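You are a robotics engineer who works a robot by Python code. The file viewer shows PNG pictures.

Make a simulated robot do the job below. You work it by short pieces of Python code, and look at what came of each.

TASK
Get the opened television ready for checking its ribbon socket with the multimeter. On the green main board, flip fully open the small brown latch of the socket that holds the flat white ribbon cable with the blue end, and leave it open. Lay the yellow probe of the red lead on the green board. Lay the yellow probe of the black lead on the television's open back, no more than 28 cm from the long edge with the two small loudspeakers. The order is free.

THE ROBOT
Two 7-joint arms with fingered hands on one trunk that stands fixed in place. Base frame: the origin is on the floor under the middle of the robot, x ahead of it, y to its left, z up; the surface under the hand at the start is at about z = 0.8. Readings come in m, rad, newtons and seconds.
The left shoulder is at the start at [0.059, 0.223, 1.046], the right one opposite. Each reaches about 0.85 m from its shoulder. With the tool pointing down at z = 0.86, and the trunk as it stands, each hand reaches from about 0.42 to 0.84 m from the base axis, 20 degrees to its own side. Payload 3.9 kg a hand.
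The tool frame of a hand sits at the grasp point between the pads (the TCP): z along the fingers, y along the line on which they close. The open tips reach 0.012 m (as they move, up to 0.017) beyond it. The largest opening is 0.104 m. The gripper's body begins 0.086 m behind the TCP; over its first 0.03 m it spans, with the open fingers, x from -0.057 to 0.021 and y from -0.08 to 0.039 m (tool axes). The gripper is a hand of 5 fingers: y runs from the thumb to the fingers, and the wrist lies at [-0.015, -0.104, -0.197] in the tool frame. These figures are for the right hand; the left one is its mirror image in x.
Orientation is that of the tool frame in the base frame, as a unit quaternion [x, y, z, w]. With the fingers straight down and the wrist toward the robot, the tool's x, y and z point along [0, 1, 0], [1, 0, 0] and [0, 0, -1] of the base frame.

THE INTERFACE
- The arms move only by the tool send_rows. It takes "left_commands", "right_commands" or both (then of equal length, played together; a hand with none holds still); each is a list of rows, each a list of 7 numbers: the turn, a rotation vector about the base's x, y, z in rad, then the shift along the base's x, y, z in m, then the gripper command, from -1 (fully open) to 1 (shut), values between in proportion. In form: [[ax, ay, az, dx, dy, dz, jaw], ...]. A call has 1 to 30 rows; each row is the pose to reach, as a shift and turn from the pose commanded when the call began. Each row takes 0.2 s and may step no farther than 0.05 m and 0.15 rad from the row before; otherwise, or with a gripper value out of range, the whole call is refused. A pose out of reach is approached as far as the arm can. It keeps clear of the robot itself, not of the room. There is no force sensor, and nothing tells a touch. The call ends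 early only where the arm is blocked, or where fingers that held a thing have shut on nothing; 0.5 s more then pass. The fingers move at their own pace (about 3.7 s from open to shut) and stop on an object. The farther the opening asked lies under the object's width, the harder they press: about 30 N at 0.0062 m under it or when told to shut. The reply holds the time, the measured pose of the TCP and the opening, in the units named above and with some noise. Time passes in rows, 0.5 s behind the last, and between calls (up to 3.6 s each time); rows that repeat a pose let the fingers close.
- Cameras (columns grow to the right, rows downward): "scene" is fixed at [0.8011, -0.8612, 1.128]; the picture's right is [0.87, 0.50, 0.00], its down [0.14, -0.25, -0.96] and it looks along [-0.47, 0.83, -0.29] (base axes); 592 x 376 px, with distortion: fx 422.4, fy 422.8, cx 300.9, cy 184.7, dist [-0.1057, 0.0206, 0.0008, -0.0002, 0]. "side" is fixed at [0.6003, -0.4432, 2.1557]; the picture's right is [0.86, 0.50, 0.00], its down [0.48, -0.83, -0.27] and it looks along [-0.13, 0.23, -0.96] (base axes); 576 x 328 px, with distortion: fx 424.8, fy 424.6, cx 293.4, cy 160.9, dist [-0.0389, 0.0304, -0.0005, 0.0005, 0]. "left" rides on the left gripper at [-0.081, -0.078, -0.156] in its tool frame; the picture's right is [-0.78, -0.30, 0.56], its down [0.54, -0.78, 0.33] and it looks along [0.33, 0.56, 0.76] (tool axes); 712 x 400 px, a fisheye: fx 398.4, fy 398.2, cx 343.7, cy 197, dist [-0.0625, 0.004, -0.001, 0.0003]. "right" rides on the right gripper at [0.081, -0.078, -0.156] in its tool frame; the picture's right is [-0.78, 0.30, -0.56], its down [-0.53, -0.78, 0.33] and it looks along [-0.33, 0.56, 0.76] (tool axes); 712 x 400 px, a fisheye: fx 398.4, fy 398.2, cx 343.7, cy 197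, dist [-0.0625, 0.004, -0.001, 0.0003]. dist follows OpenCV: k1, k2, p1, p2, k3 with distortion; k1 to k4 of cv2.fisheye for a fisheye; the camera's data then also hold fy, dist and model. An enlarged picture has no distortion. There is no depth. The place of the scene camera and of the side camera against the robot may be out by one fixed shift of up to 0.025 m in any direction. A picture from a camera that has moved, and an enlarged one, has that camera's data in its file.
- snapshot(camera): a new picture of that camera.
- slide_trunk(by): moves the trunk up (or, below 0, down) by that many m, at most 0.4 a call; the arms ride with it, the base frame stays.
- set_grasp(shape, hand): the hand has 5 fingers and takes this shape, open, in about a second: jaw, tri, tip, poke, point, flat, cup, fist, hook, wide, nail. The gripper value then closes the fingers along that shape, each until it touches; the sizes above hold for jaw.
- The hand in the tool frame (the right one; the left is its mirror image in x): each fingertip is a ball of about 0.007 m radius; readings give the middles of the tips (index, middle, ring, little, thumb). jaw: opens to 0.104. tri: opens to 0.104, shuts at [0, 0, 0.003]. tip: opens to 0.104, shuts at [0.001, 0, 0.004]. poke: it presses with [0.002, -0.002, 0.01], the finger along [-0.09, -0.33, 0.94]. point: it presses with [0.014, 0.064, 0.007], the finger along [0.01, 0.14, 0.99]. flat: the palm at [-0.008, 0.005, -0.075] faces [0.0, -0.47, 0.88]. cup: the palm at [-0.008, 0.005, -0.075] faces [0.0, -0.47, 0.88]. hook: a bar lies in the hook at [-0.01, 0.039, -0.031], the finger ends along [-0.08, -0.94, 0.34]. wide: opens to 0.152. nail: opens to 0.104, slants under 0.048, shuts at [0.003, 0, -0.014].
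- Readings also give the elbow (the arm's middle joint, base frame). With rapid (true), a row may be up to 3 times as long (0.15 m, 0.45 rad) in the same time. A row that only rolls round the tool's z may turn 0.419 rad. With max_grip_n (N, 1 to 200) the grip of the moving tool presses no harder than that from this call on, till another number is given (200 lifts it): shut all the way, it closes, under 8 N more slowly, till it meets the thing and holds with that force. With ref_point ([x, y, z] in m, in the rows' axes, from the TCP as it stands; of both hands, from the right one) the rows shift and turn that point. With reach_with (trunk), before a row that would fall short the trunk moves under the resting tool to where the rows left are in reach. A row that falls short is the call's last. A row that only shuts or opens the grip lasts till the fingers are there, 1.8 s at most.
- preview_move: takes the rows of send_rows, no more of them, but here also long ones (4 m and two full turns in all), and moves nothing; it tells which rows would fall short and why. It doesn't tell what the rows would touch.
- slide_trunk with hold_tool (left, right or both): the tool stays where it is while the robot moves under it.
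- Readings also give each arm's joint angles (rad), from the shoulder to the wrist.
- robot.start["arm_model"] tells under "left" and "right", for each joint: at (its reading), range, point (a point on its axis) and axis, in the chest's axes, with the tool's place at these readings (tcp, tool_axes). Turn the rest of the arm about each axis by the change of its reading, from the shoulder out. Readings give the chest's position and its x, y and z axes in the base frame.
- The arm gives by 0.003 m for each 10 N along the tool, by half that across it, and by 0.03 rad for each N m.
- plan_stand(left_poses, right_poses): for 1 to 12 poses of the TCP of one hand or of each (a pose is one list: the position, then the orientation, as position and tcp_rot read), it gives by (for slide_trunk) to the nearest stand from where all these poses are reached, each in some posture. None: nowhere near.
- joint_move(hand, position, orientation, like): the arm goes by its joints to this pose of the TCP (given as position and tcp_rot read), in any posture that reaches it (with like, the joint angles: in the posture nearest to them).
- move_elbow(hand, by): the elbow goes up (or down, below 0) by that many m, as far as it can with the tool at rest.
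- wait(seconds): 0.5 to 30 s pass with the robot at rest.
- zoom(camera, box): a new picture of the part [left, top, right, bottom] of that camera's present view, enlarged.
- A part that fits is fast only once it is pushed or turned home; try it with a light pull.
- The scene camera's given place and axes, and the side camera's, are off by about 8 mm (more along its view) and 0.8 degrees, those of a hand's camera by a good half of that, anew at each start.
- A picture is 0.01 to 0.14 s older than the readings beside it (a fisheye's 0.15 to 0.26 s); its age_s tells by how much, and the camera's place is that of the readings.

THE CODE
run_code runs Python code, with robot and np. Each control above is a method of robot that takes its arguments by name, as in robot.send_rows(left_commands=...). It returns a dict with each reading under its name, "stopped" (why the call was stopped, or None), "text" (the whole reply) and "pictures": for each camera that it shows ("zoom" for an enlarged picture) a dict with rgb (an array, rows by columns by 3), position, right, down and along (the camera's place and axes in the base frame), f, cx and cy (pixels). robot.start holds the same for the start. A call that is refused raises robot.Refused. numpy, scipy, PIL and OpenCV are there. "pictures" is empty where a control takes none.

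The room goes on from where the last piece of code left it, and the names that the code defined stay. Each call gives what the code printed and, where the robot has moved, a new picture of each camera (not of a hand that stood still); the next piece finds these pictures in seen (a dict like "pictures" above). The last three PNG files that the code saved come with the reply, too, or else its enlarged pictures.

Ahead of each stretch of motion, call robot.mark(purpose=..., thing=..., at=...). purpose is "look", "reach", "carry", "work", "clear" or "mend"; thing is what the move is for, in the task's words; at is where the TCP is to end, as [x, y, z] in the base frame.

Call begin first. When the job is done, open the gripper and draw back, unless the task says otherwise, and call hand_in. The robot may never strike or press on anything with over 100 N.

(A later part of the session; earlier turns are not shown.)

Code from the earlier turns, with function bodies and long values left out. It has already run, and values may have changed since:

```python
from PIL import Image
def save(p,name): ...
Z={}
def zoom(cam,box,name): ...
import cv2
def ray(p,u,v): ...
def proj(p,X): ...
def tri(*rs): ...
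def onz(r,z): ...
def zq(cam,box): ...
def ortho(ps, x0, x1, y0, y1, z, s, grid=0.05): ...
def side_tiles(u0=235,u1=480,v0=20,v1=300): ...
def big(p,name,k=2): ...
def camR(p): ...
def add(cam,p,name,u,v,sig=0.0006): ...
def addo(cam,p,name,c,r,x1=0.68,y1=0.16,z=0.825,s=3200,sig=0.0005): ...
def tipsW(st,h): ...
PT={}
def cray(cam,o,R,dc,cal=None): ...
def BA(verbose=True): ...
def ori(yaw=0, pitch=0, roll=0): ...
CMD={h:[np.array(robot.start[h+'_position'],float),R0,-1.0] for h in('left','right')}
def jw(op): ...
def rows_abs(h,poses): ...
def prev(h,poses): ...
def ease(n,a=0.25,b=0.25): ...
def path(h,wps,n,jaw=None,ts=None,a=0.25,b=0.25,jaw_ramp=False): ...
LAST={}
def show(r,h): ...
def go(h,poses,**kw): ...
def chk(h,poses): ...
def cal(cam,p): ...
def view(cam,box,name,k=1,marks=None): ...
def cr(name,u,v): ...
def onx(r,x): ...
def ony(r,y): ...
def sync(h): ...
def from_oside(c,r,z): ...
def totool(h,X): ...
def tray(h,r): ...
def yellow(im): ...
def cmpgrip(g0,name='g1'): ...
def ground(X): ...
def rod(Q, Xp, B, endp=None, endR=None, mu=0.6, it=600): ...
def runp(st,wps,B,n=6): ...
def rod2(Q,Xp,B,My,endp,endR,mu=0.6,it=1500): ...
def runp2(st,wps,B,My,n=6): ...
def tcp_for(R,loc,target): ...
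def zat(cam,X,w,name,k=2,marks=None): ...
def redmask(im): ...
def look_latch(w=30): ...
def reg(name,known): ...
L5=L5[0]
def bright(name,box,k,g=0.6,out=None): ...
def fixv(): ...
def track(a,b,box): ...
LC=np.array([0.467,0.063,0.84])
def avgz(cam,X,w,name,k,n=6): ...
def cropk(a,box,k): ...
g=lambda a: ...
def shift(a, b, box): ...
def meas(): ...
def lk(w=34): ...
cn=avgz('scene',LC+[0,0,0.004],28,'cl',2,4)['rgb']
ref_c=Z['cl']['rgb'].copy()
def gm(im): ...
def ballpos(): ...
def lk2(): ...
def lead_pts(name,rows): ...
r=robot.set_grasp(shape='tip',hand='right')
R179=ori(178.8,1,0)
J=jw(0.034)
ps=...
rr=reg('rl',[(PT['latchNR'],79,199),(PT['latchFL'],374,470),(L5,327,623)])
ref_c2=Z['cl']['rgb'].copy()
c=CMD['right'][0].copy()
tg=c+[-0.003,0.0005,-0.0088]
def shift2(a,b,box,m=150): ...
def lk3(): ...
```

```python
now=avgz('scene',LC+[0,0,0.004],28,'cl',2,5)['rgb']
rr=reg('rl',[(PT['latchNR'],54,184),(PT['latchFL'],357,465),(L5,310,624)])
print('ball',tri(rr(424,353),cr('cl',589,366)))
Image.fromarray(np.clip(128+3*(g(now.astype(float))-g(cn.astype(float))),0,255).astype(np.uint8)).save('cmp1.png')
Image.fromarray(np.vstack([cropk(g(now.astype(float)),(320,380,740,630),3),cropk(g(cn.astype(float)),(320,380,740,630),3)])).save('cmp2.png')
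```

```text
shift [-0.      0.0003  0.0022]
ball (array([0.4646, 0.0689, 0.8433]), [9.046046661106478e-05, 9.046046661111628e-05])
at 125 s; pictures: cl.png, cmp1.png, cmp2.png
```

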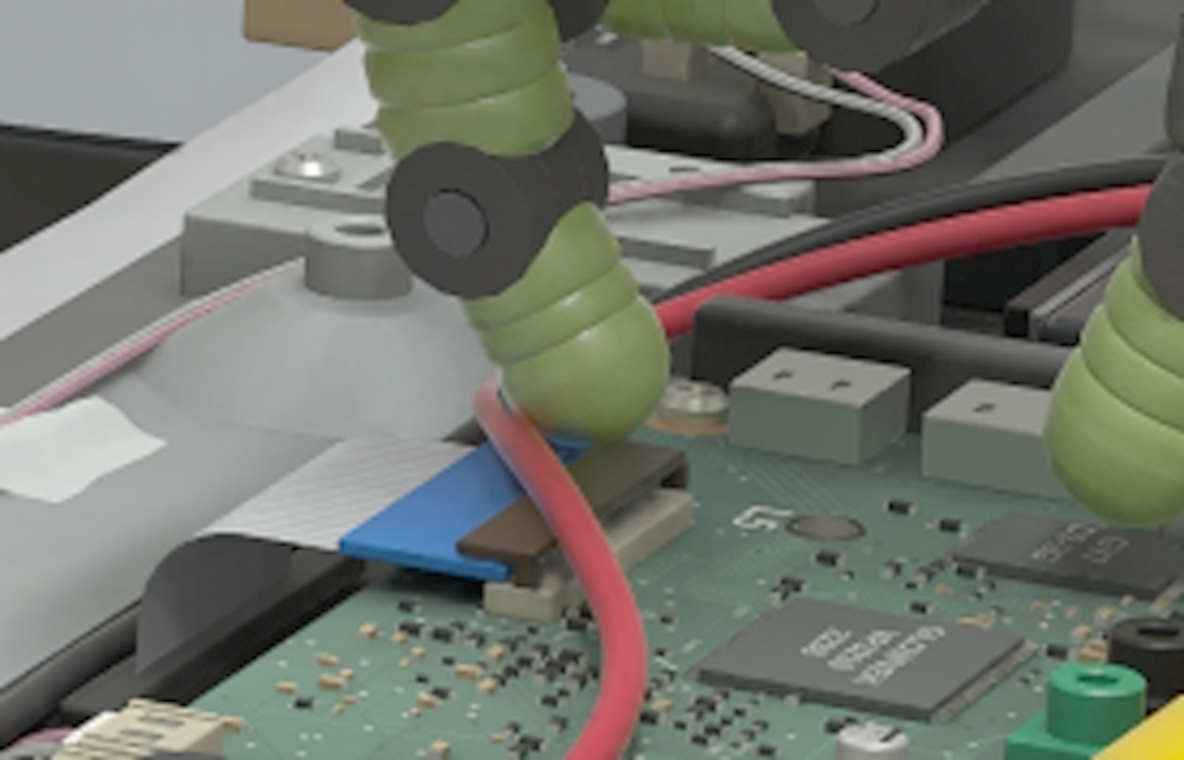

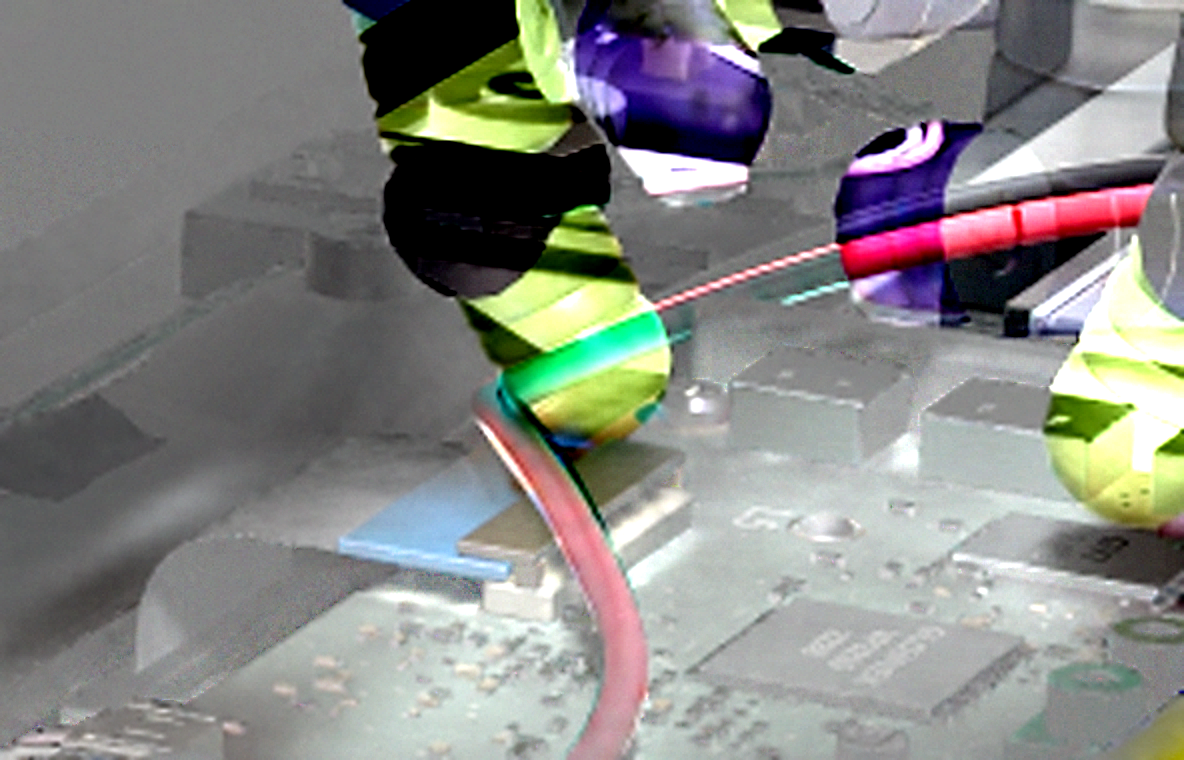

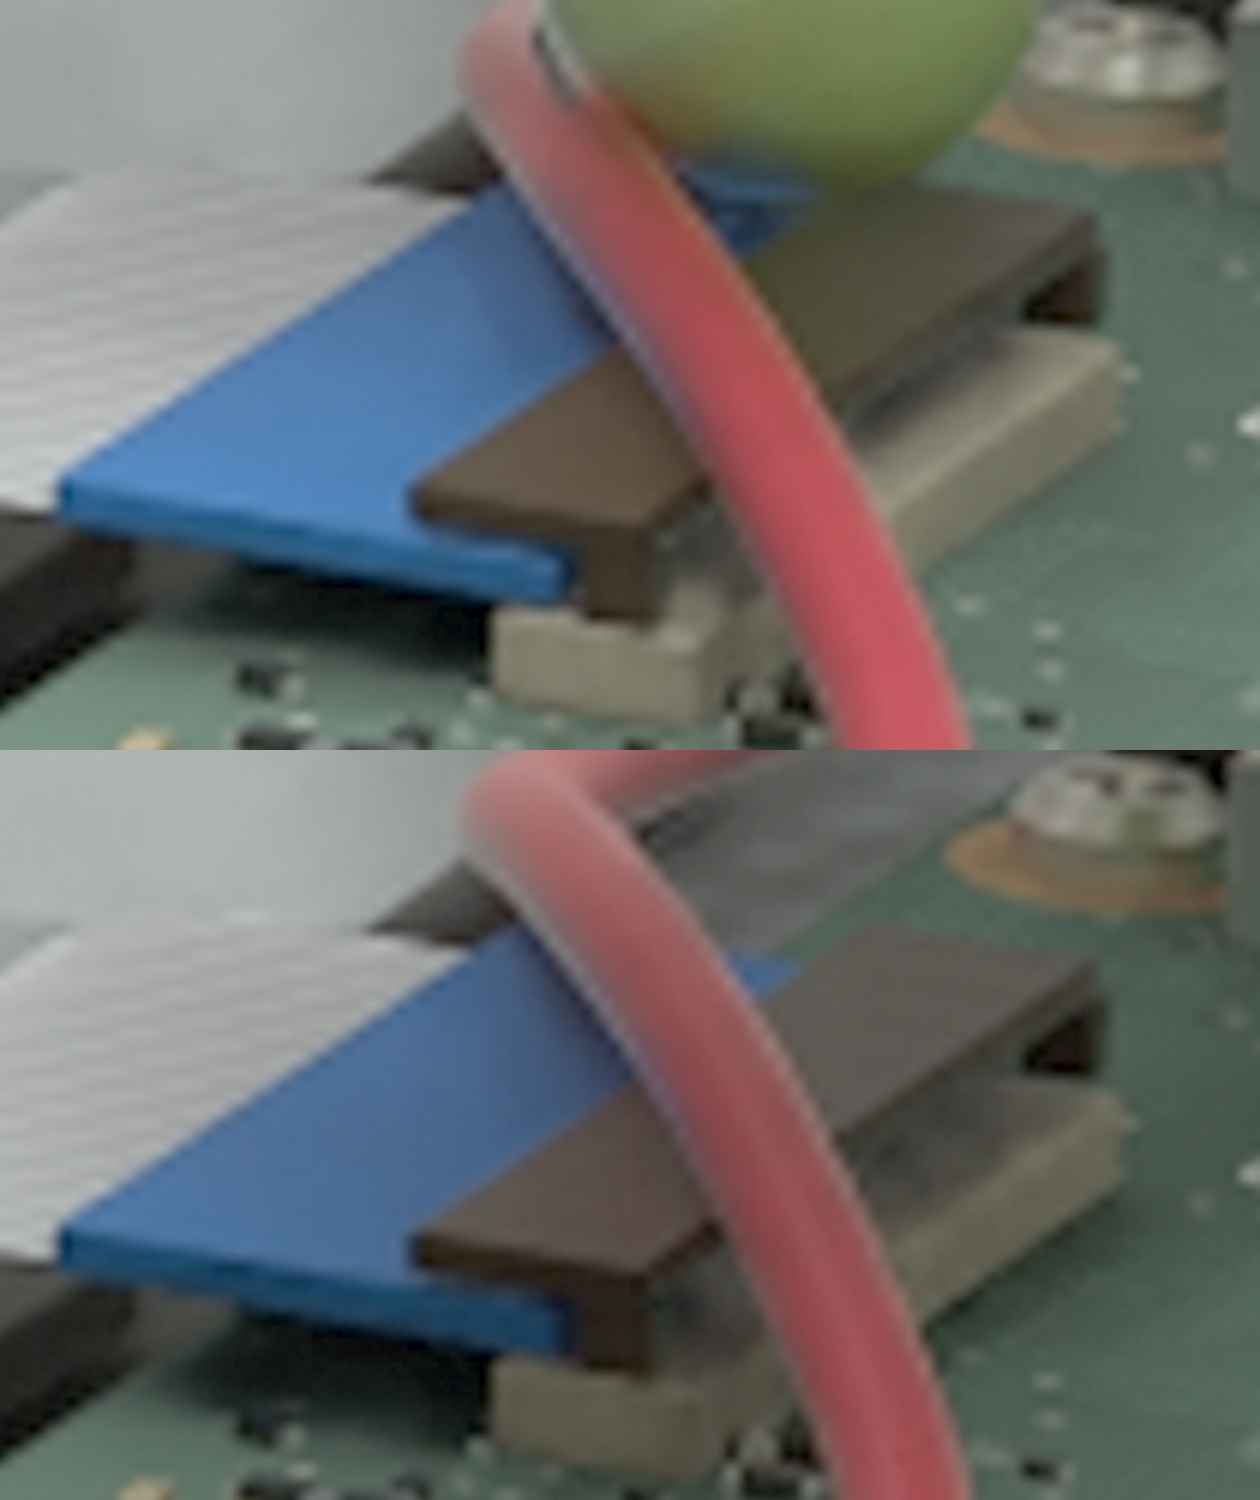

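```python
c=CMD['right'][0].copy()
robot.mark(purpose='work',thing='brown latch of the ribbon socket',at=(c+[0.011,0,0.003]).tolist())
go('right',[(c+[0.0008,0,-0.001],R179,J),(c+[0.0016,0,-0.002],R179,J),(c+[0.0028,0,-0.0024],R179,J)]);lk3()
```

```text
t 126.4 stopped None
right pos [0.4901, 0.0675, 0.8475] cmd [0.4893 0.068  0.8448] rot err deg [ 0.015   0.3515 -0.0965] gap 0.0335
tips tool [[-0.0005, 0.0244, 0.0032], [-0.009, -0.0044, -0.0463], [-0.0245, -0.0066, -0.0547], [-0.036, -0.0083, -0.0618], [0.0, -0.0246, 0.0034]]
tips base
 [[0.4658 0.0686 0.844 ]
 [0.4942 0.0764 0.8938]
 [0.4966 0.0919 0.9023]
 [0.4985 0.1033 0.9094]
 [0.5147 0.0669 0.8444]]
joints [1.742, -0.211, -1.555, 0.641, 2.07, -1.965, -2.161] elbow [0.3764, -0.1326, 1.0479] chest [0.0221, 0.0008, 1.0528]
ball [0.4666 0.0683 0.8435] [-30.   102.     0.93] disc [-26.   109.     0.79] blue [-0.73  0.84  0.99] latch [-2.79  2.09  1.  ]
at 126 s; pictures: scene, side, cl.png, rl.png
```

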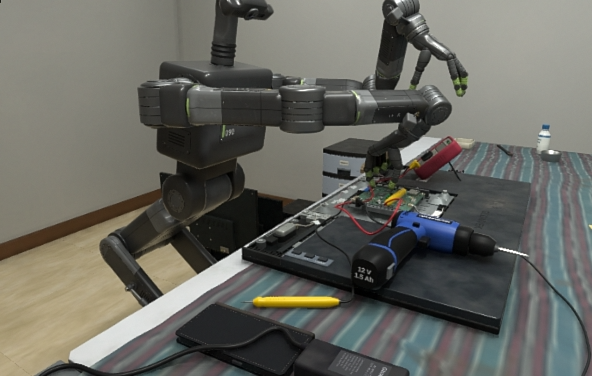

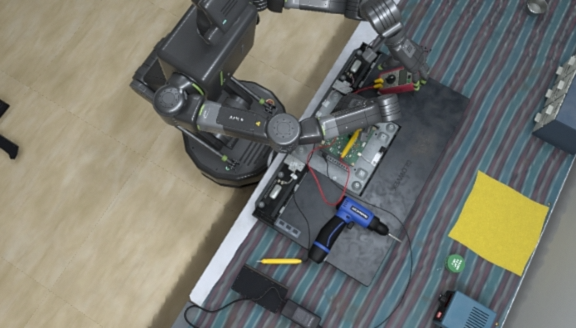

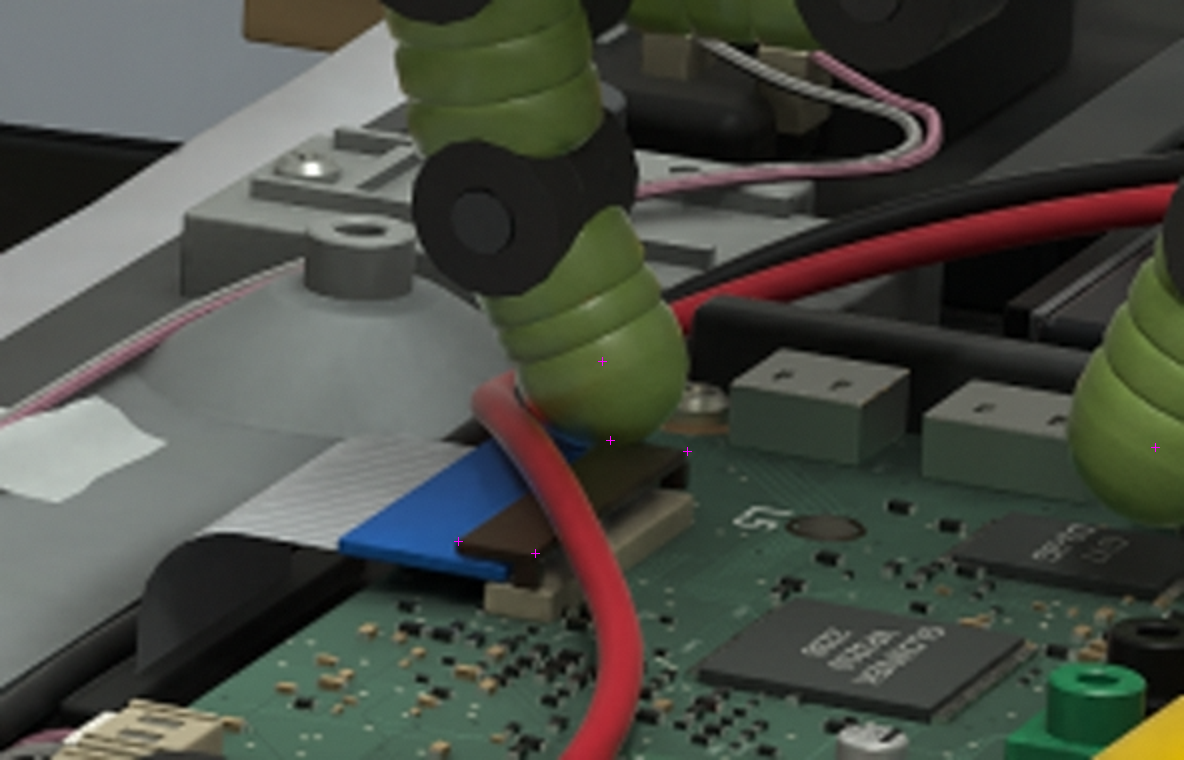

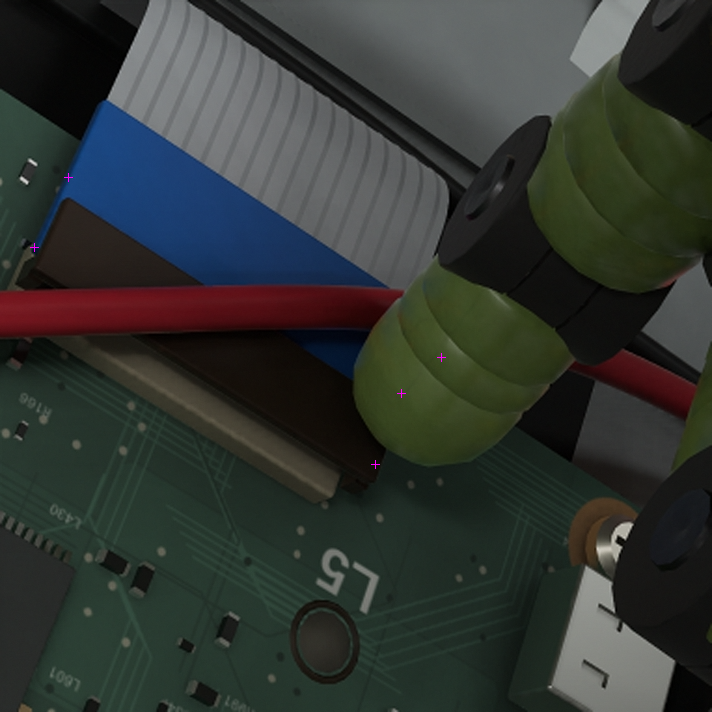

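```python
c=CMD['right'][0].copy()
go('right',[(c+[0.0012*i,-0.0002*i,0.0001*i],R179,J) for i in range(1,5)]);lk3()
```

```text
t 127.8 stopped None
right pos [0.4922, 0.0675, 0.8474] cmd [0.4941 0.0672 0.8452] rot err deg [ 0.0969  0.4317 -0.0958] gap 0.0384
tips tool [[-0.0007, 0.027, 0.0046], [-0.009, -0.0044, -0.0463], [-0.0245, -0.0066, -0.0547], [-0.036, -0.0083, -0.0618], [0.0, -0.0246, 0.0034]]
tips base
 [[0.4653 0.0688 0.8425]
 [0.4963 0.0763 0.8938]
 [0.4988 0.0918 0.9022]
 [0.5007 0.1032 0.9093]
 [0.5168 0.0669 0.8442]]
joints [1.74, -0.229, -1.557, 0.593, 2.063, -1.979, -2.189] elbow [0.3728, -0.1284, 1.0455] chest [0.022, 0.0009, 1.0527]
ball [0.4678 0.0685 0.8434] [-15.   104.     0.93] disc [-15.   116.     0.76] blue [-0.66  0.83  0.99] latch [-2.8   1.96  1.  ]
at 128 s; pictures: scene, right, side, cl.png, rl.png
```

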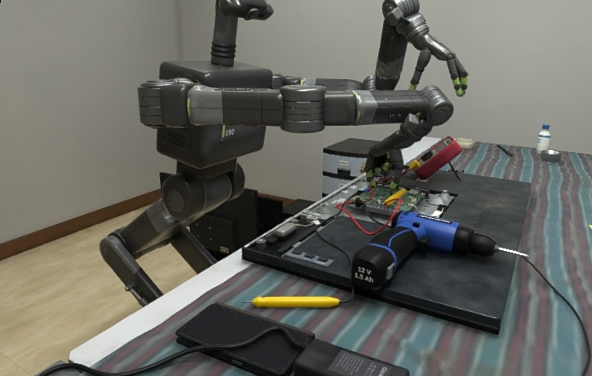

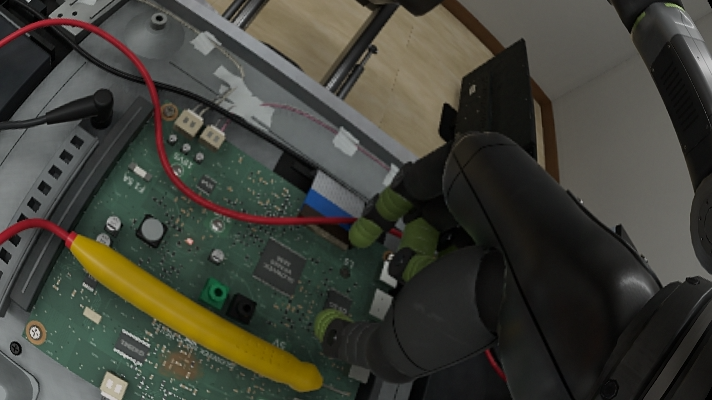

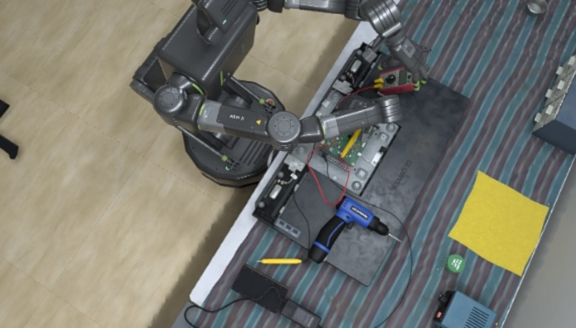

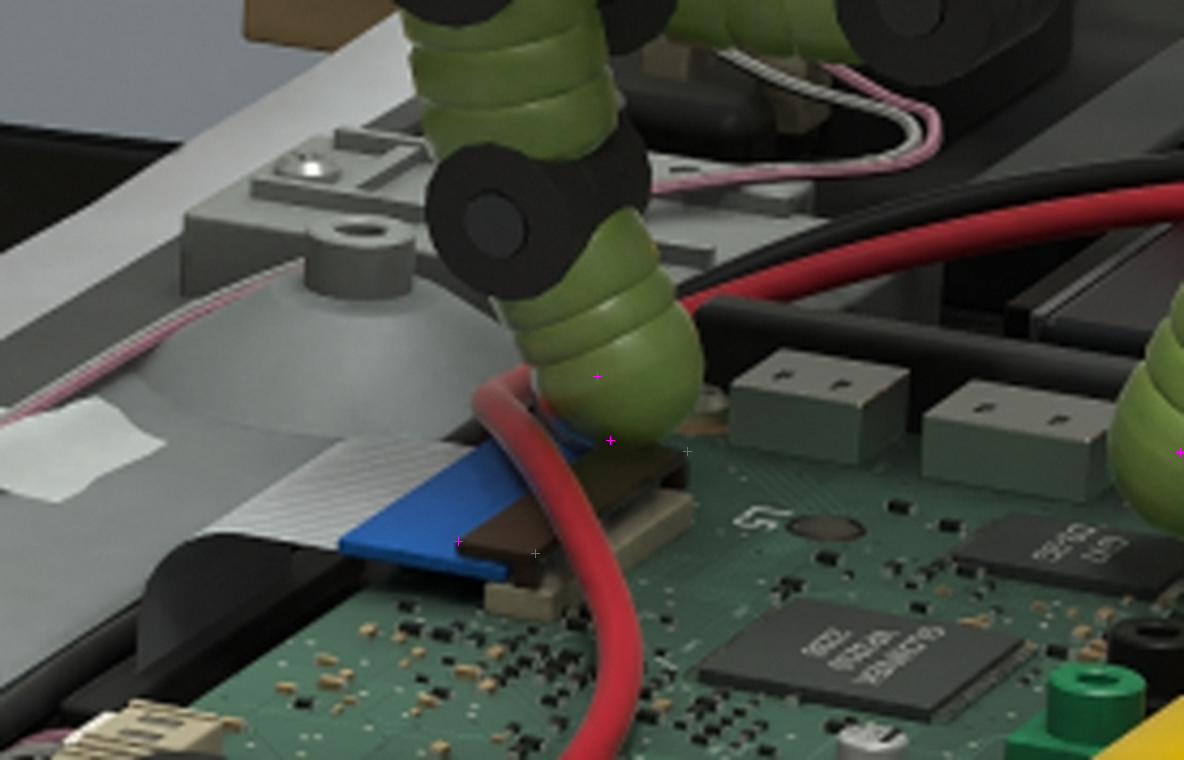

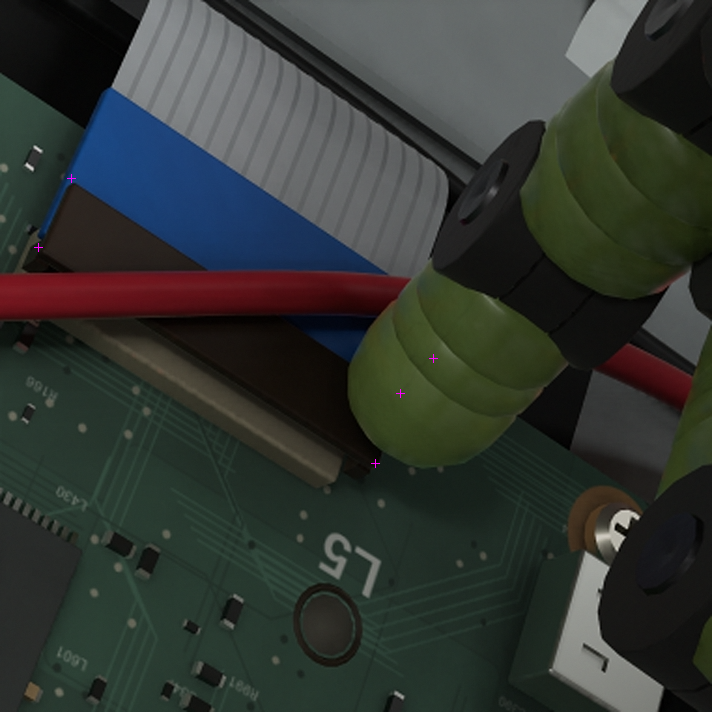

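```python
c=CMD['right'][0].copy()
ps=[(c+np.array(d)/1000,R179,J) for d in ([1.2,-0.3,0.2],[2.4,-0.6,0.6],[3.0,-0.8,1.3],[3.4,-0.8,2.1],[3.6,-0.8,2.9])]
go('right',ps);lk3()
```

```text
t 129.3 stopped None
right pos [0.4969, 0.0673, 0.8474] cmd [0.4977 0.0664 0.8481] rot err deg [0.1773 0.5119 0.0669] gap 0.0378
tips tool [[0.0004, 0.029, 0.0055], [-0.009, -0.0044, -0.0463], [-0.0245, -0.0066, -0.0547], [-0.036, -0.0083, -0.0618], [0.0, -0.0246, 0.0034]]
tips base
 [[0.4679 0.0675 0.8417]
 [0.5011 0.0761 0.8938]
 [0.5035 0.0915 0.9022]
 [0.5054 0.103  0.9094]
 [0.5215 0.0668 0.8442]]
joints [1.744, -0.25, -1.559, 0.548, 2.054, -1.993, -2.217] elbow [0.3745, -0.1242, 1.0441] chest [0.0233, 0.0015, 1.052]
ball [0.4694 0.0672 0.8436] [ -3.   108.     0.88] disc [475.   -59.     0.71] blue [-0.58  0.82  0.99] latch [-2.98  0.83  1.  ]
at 129 s; pictures: scene, side, cl.png, rl.png
```

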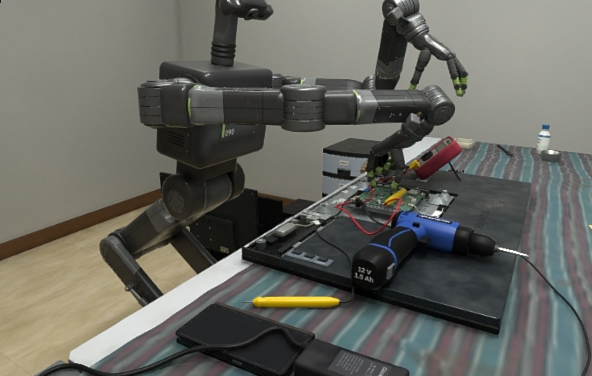

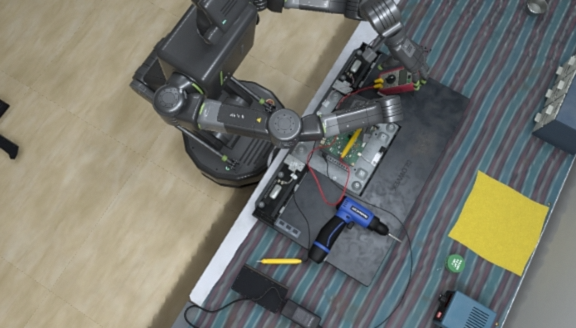

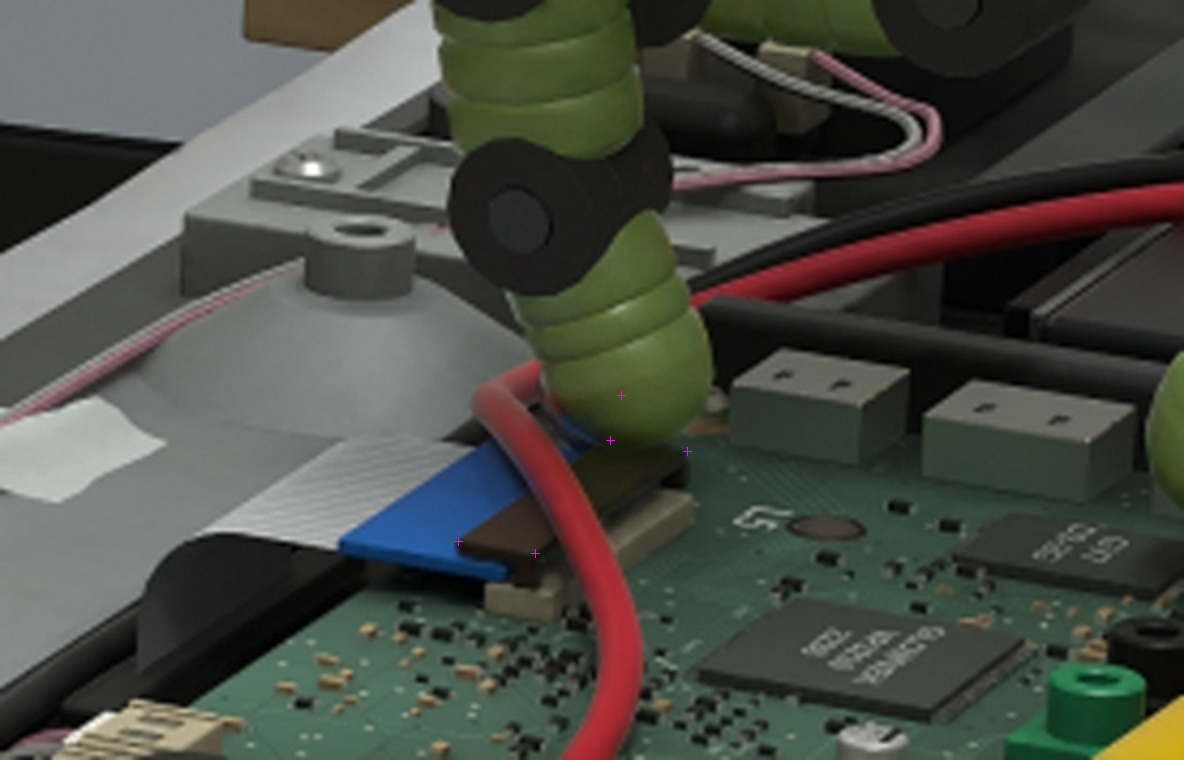

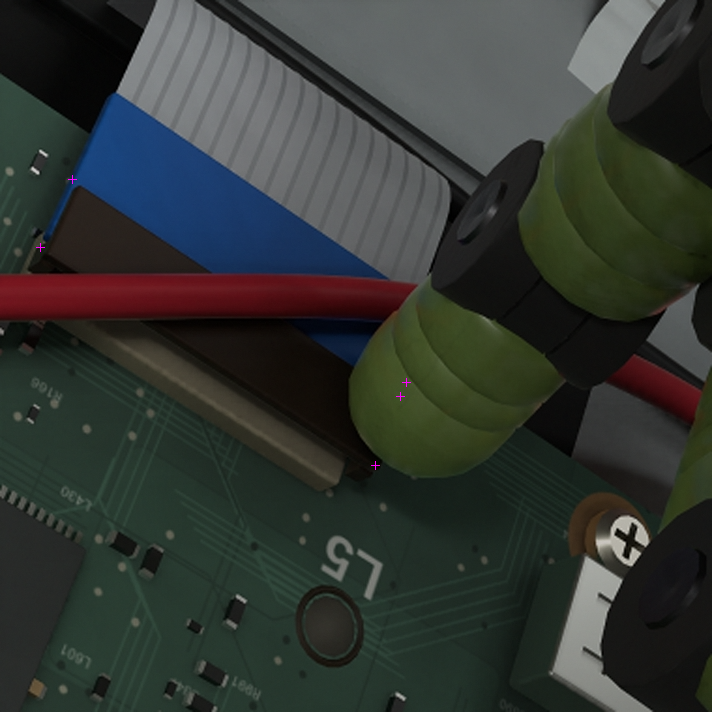

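```python
c=CMD['right'][0].copy()
J=jw(0.030)
ps=[(c+np.array(d)/1000,R179,J) for d in ([0,0,0.0],[0,0,0.4],[0,0,1.0],[0,0,1.6])]
go('right',ps);lk3();bright('cl',[440,330,760,620],4,g=0.5)
```

```text
t 131.3 stopped None
right pos [0.4973, 0.0674, 0.8479] cmd [0.4977 0.0664 0.8497] rot err deg [0.094  0.4317 0.2283] gap 0.0331
tips tool [[-0.0008, 0.0289, 0.0053], [-0.009, -0.0043, -0.0482], [-0.0245, -0.0066, -0.0547], [-0.0362, -0.0076, -0.0608], [0.0003, -0.0226, 0.003]]
tips base
 [[0.4685 0.0687 0.8423]
 [0.5013 0.0763 0.8962]
 [0.5038 0.0917 0.9027]
 [0.5049 0.1034 0.9088]
 [0.5199 0.0667 0.8451]]
joints [1.745, -0.244, -1.557, 0.557, 2.054, -1.993, -2.213] elbow [0.3706, -0.1249, 1.0452] chest [0.0236, 0.0013, 1.052]
ball [0.4694 0.0684 0.8437] [  2.   103.     0.87] disc [14.   82.    0.82] blue [-0.53  0.83  0.99] latch [-3.09 -0.09  1.  ]
at 131 s; pictures: scene, right, side, cl.png, rl.png, cl_b.png
```

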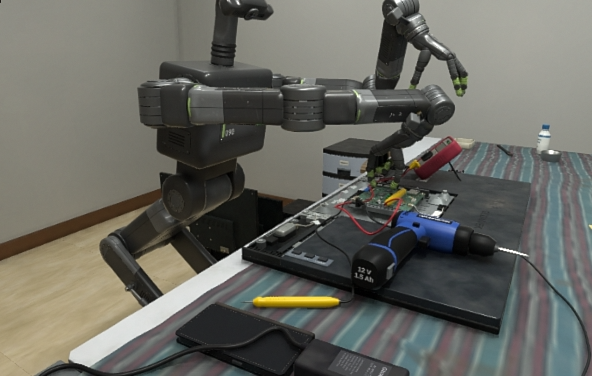

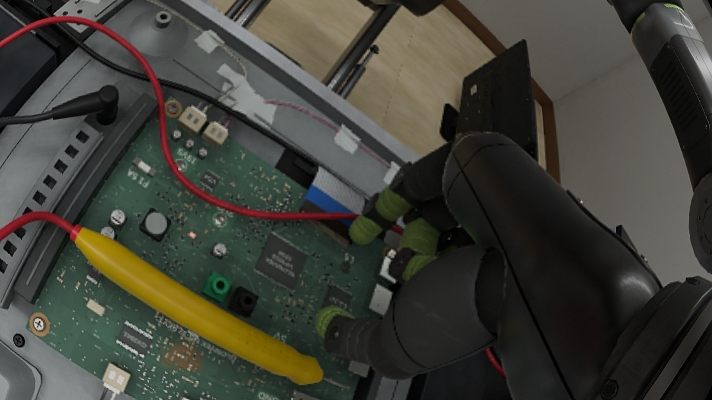

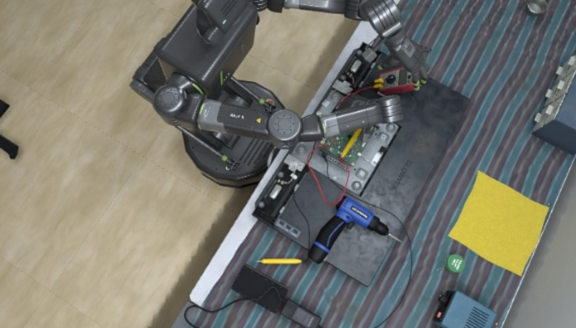

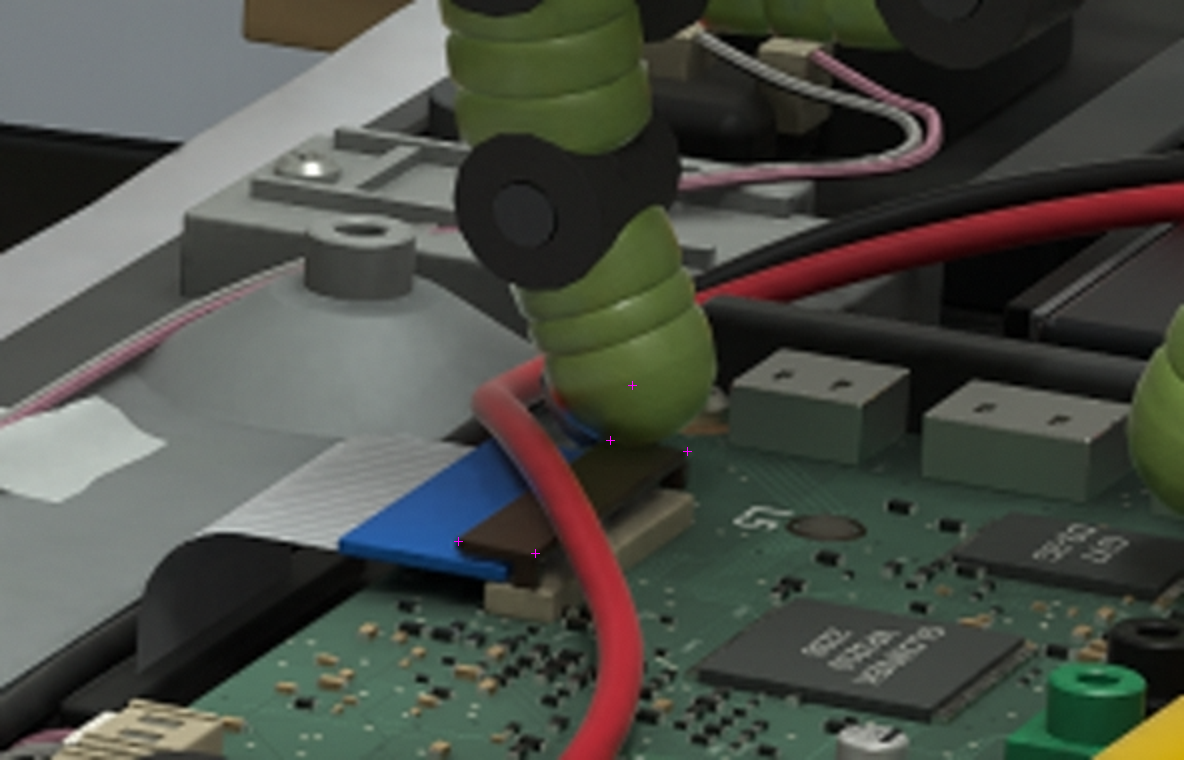

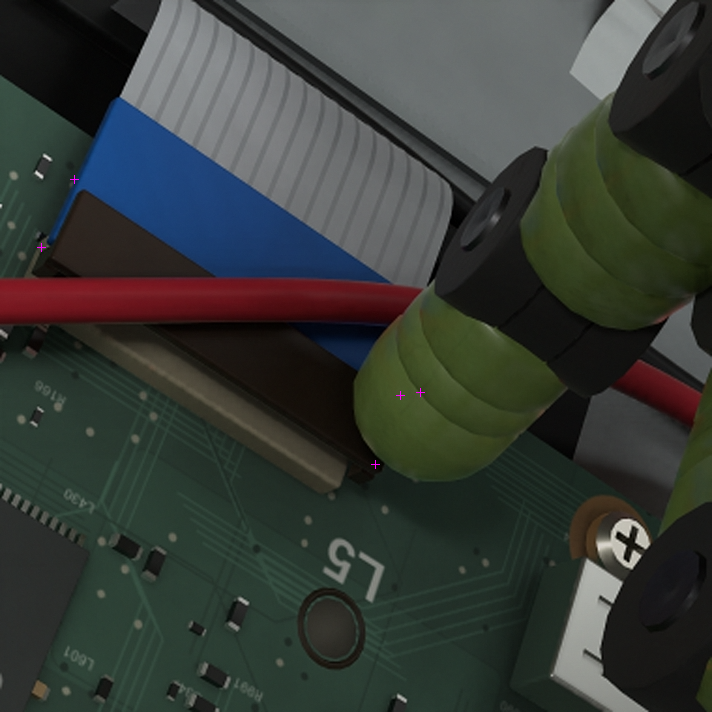

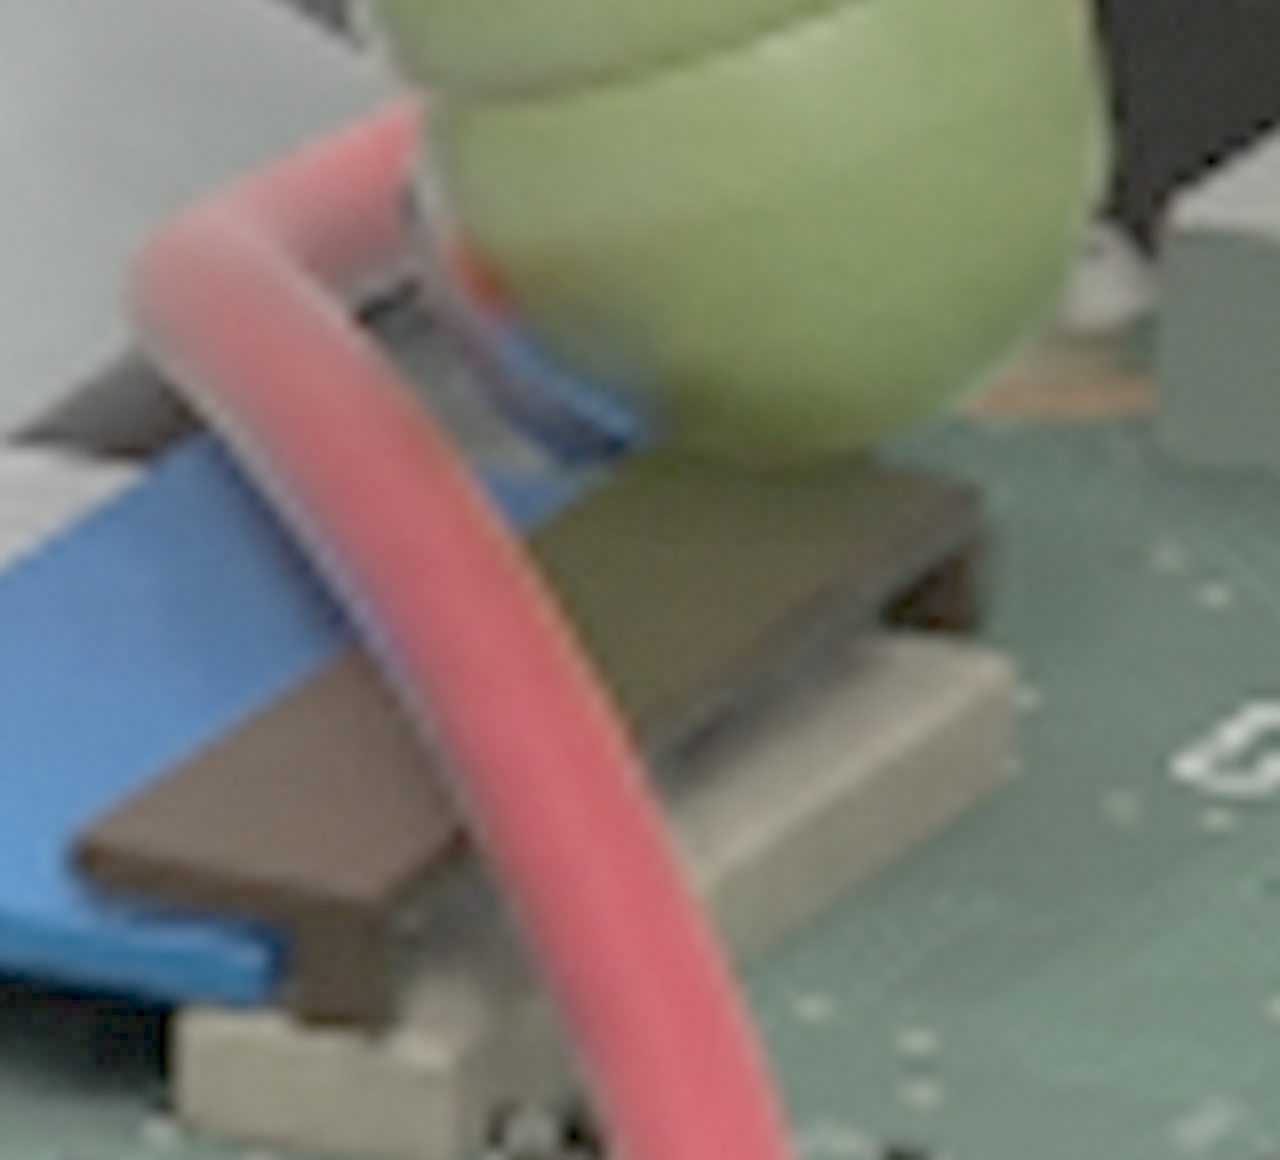

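```python
lat0=now.copy()
def latchmove():
    b=avgz('scene',LC+[0,0,0.004],28,'cl',2,4)['rgb']
    print('lip',shift(lat0,b,(448,525,490,555)),'rear',shift(lat0,b,(505,545,550,590)),'FL',shift(lat0,b,(665,440,700,490)),'sock',shift(lat0,b,(480,590,560,625)))
    Image.fromarray(np.vstack([cropk(g(b.astype(float)),(400,380,740,630),3),cropk(128+3*(g(b.astype(float))-g(lat0.astype(float))),(400,380,740,630),3)])).save('cmp2.png')
latchmove()
```

```text
lip [ 0.43 -2.33  1.  ] rear [-0.37  0.11  0.99] FL [-0.63 -0.46  0.96] sock [0.37 0.04 0.98]
at 131 s; pictures: cl.png, cmp2.png
```

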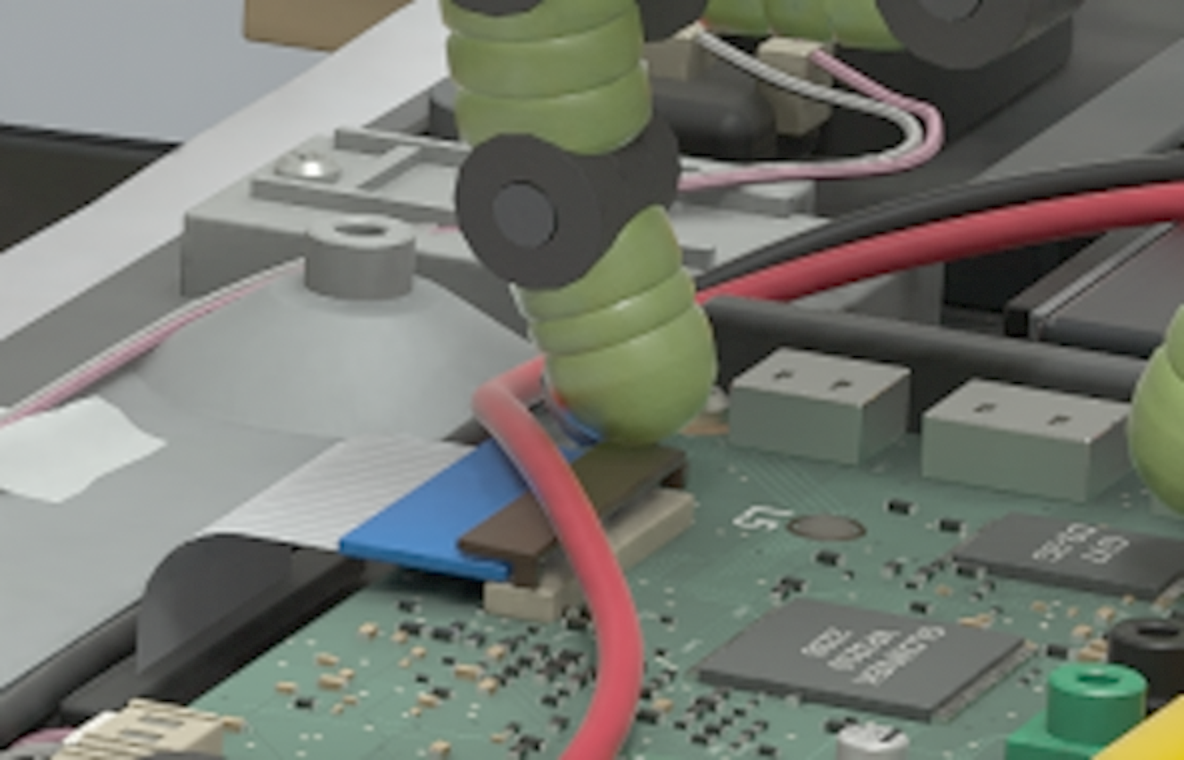

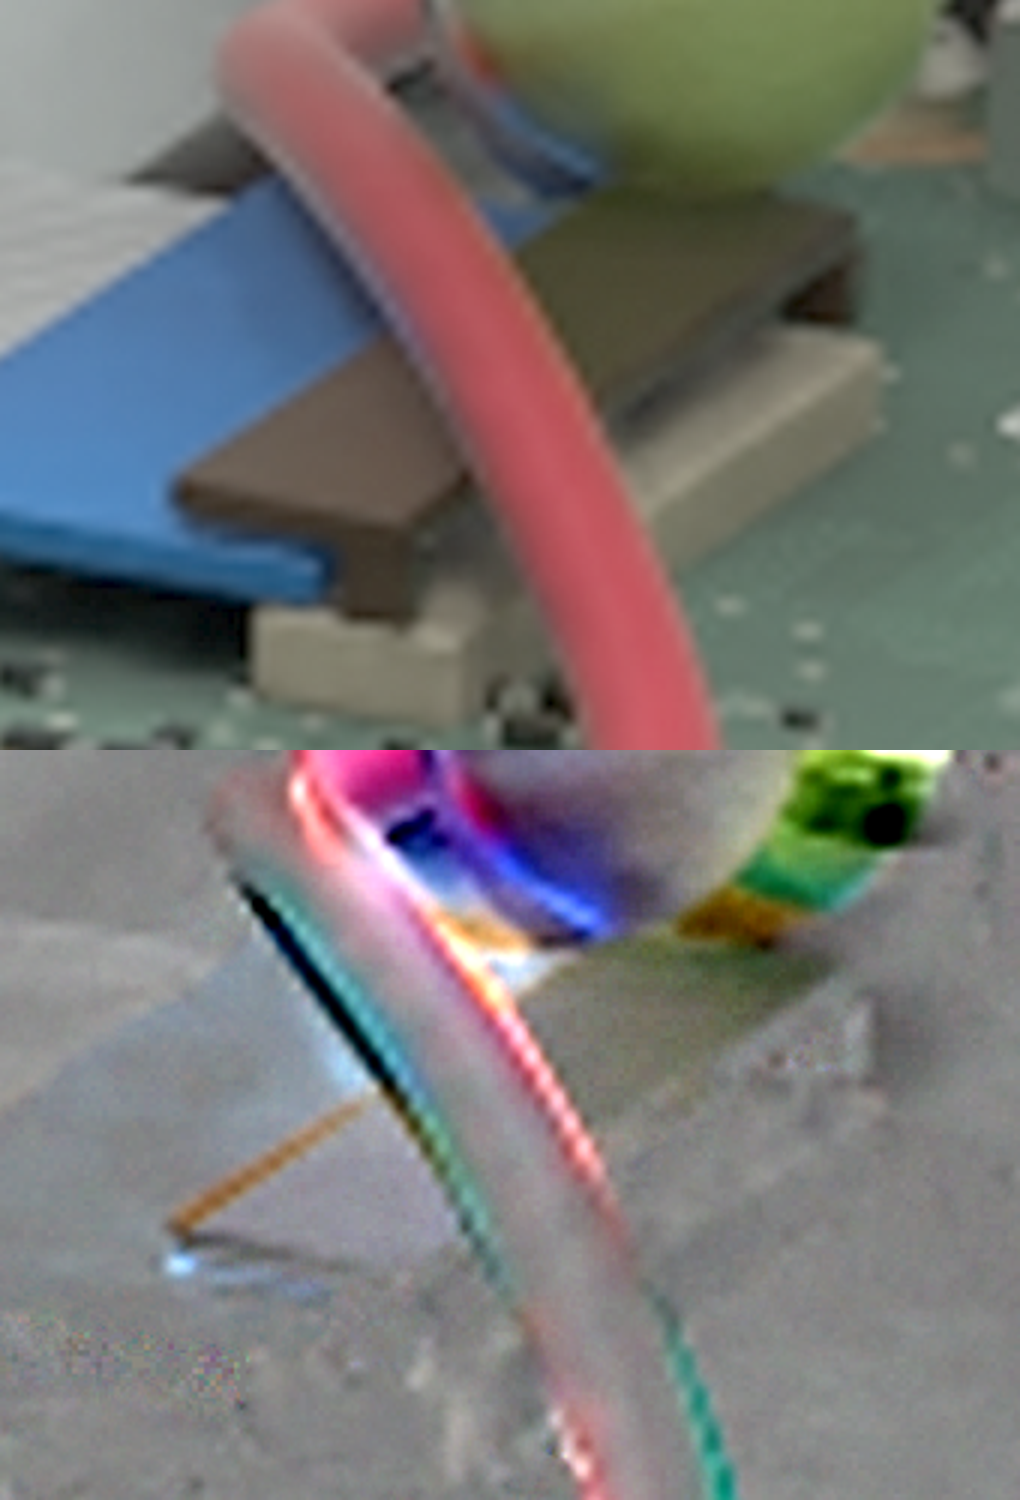

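```python
c=CMD['right'][0].copy()
ps=[(c+np.array([0,-0.1*i,0.45*i])/1000,R179,J) for i in range(1,6)]
go('right',ps);lk3();latchmove()
```

```text
t 133.4 stopped None
right pos [0.4979, 0.0651, 0.8523] cmd [0.4977 0.0659 0.852 ] rot err deg [ 0.0935  0.1076 -0.0958] gap 0.0308
tips tool [[0.0, 0.0217, 0.004], [-0.0088, -0.0043, -0.0474], [-0.0245, -0.0066, -0.0547], [-0.0362, -0.0076, -0.0608], [0.0003, -0.0226, 0.003]]
tips base
 [[0.4763 0.0656 0.848 ]
 [0.5017 0.0737 0.8998]
 [0.5042 0.0894 0.9071]
 [0.5054 0.101  0.9133]
 [0.5205 0.0643 0.8497]]
joints [1.751, -0.232, -1.55, 0.576, 2.053, -1.99, -2.201] elbow [0.3748, -0.128, 1.0482] chest [0.0243, 0.0012, 1.053]
ball [0.4784 0.0653 0.8484] [93.   75.    0.95] disc [90.   77.    0.99] blue [-0.42  0.78  0.99] latch [28.88  9.72  0.84]
lip [42.67  2.18  0.89] rear [-4.03 -3.23  0.68] FL [ -0.69 -31.86   0.7 ] sock [0.24 1.34 0.85]
at 133 s; pictures: scene, right, side, rl.png, cl.png, cmp2.png
```

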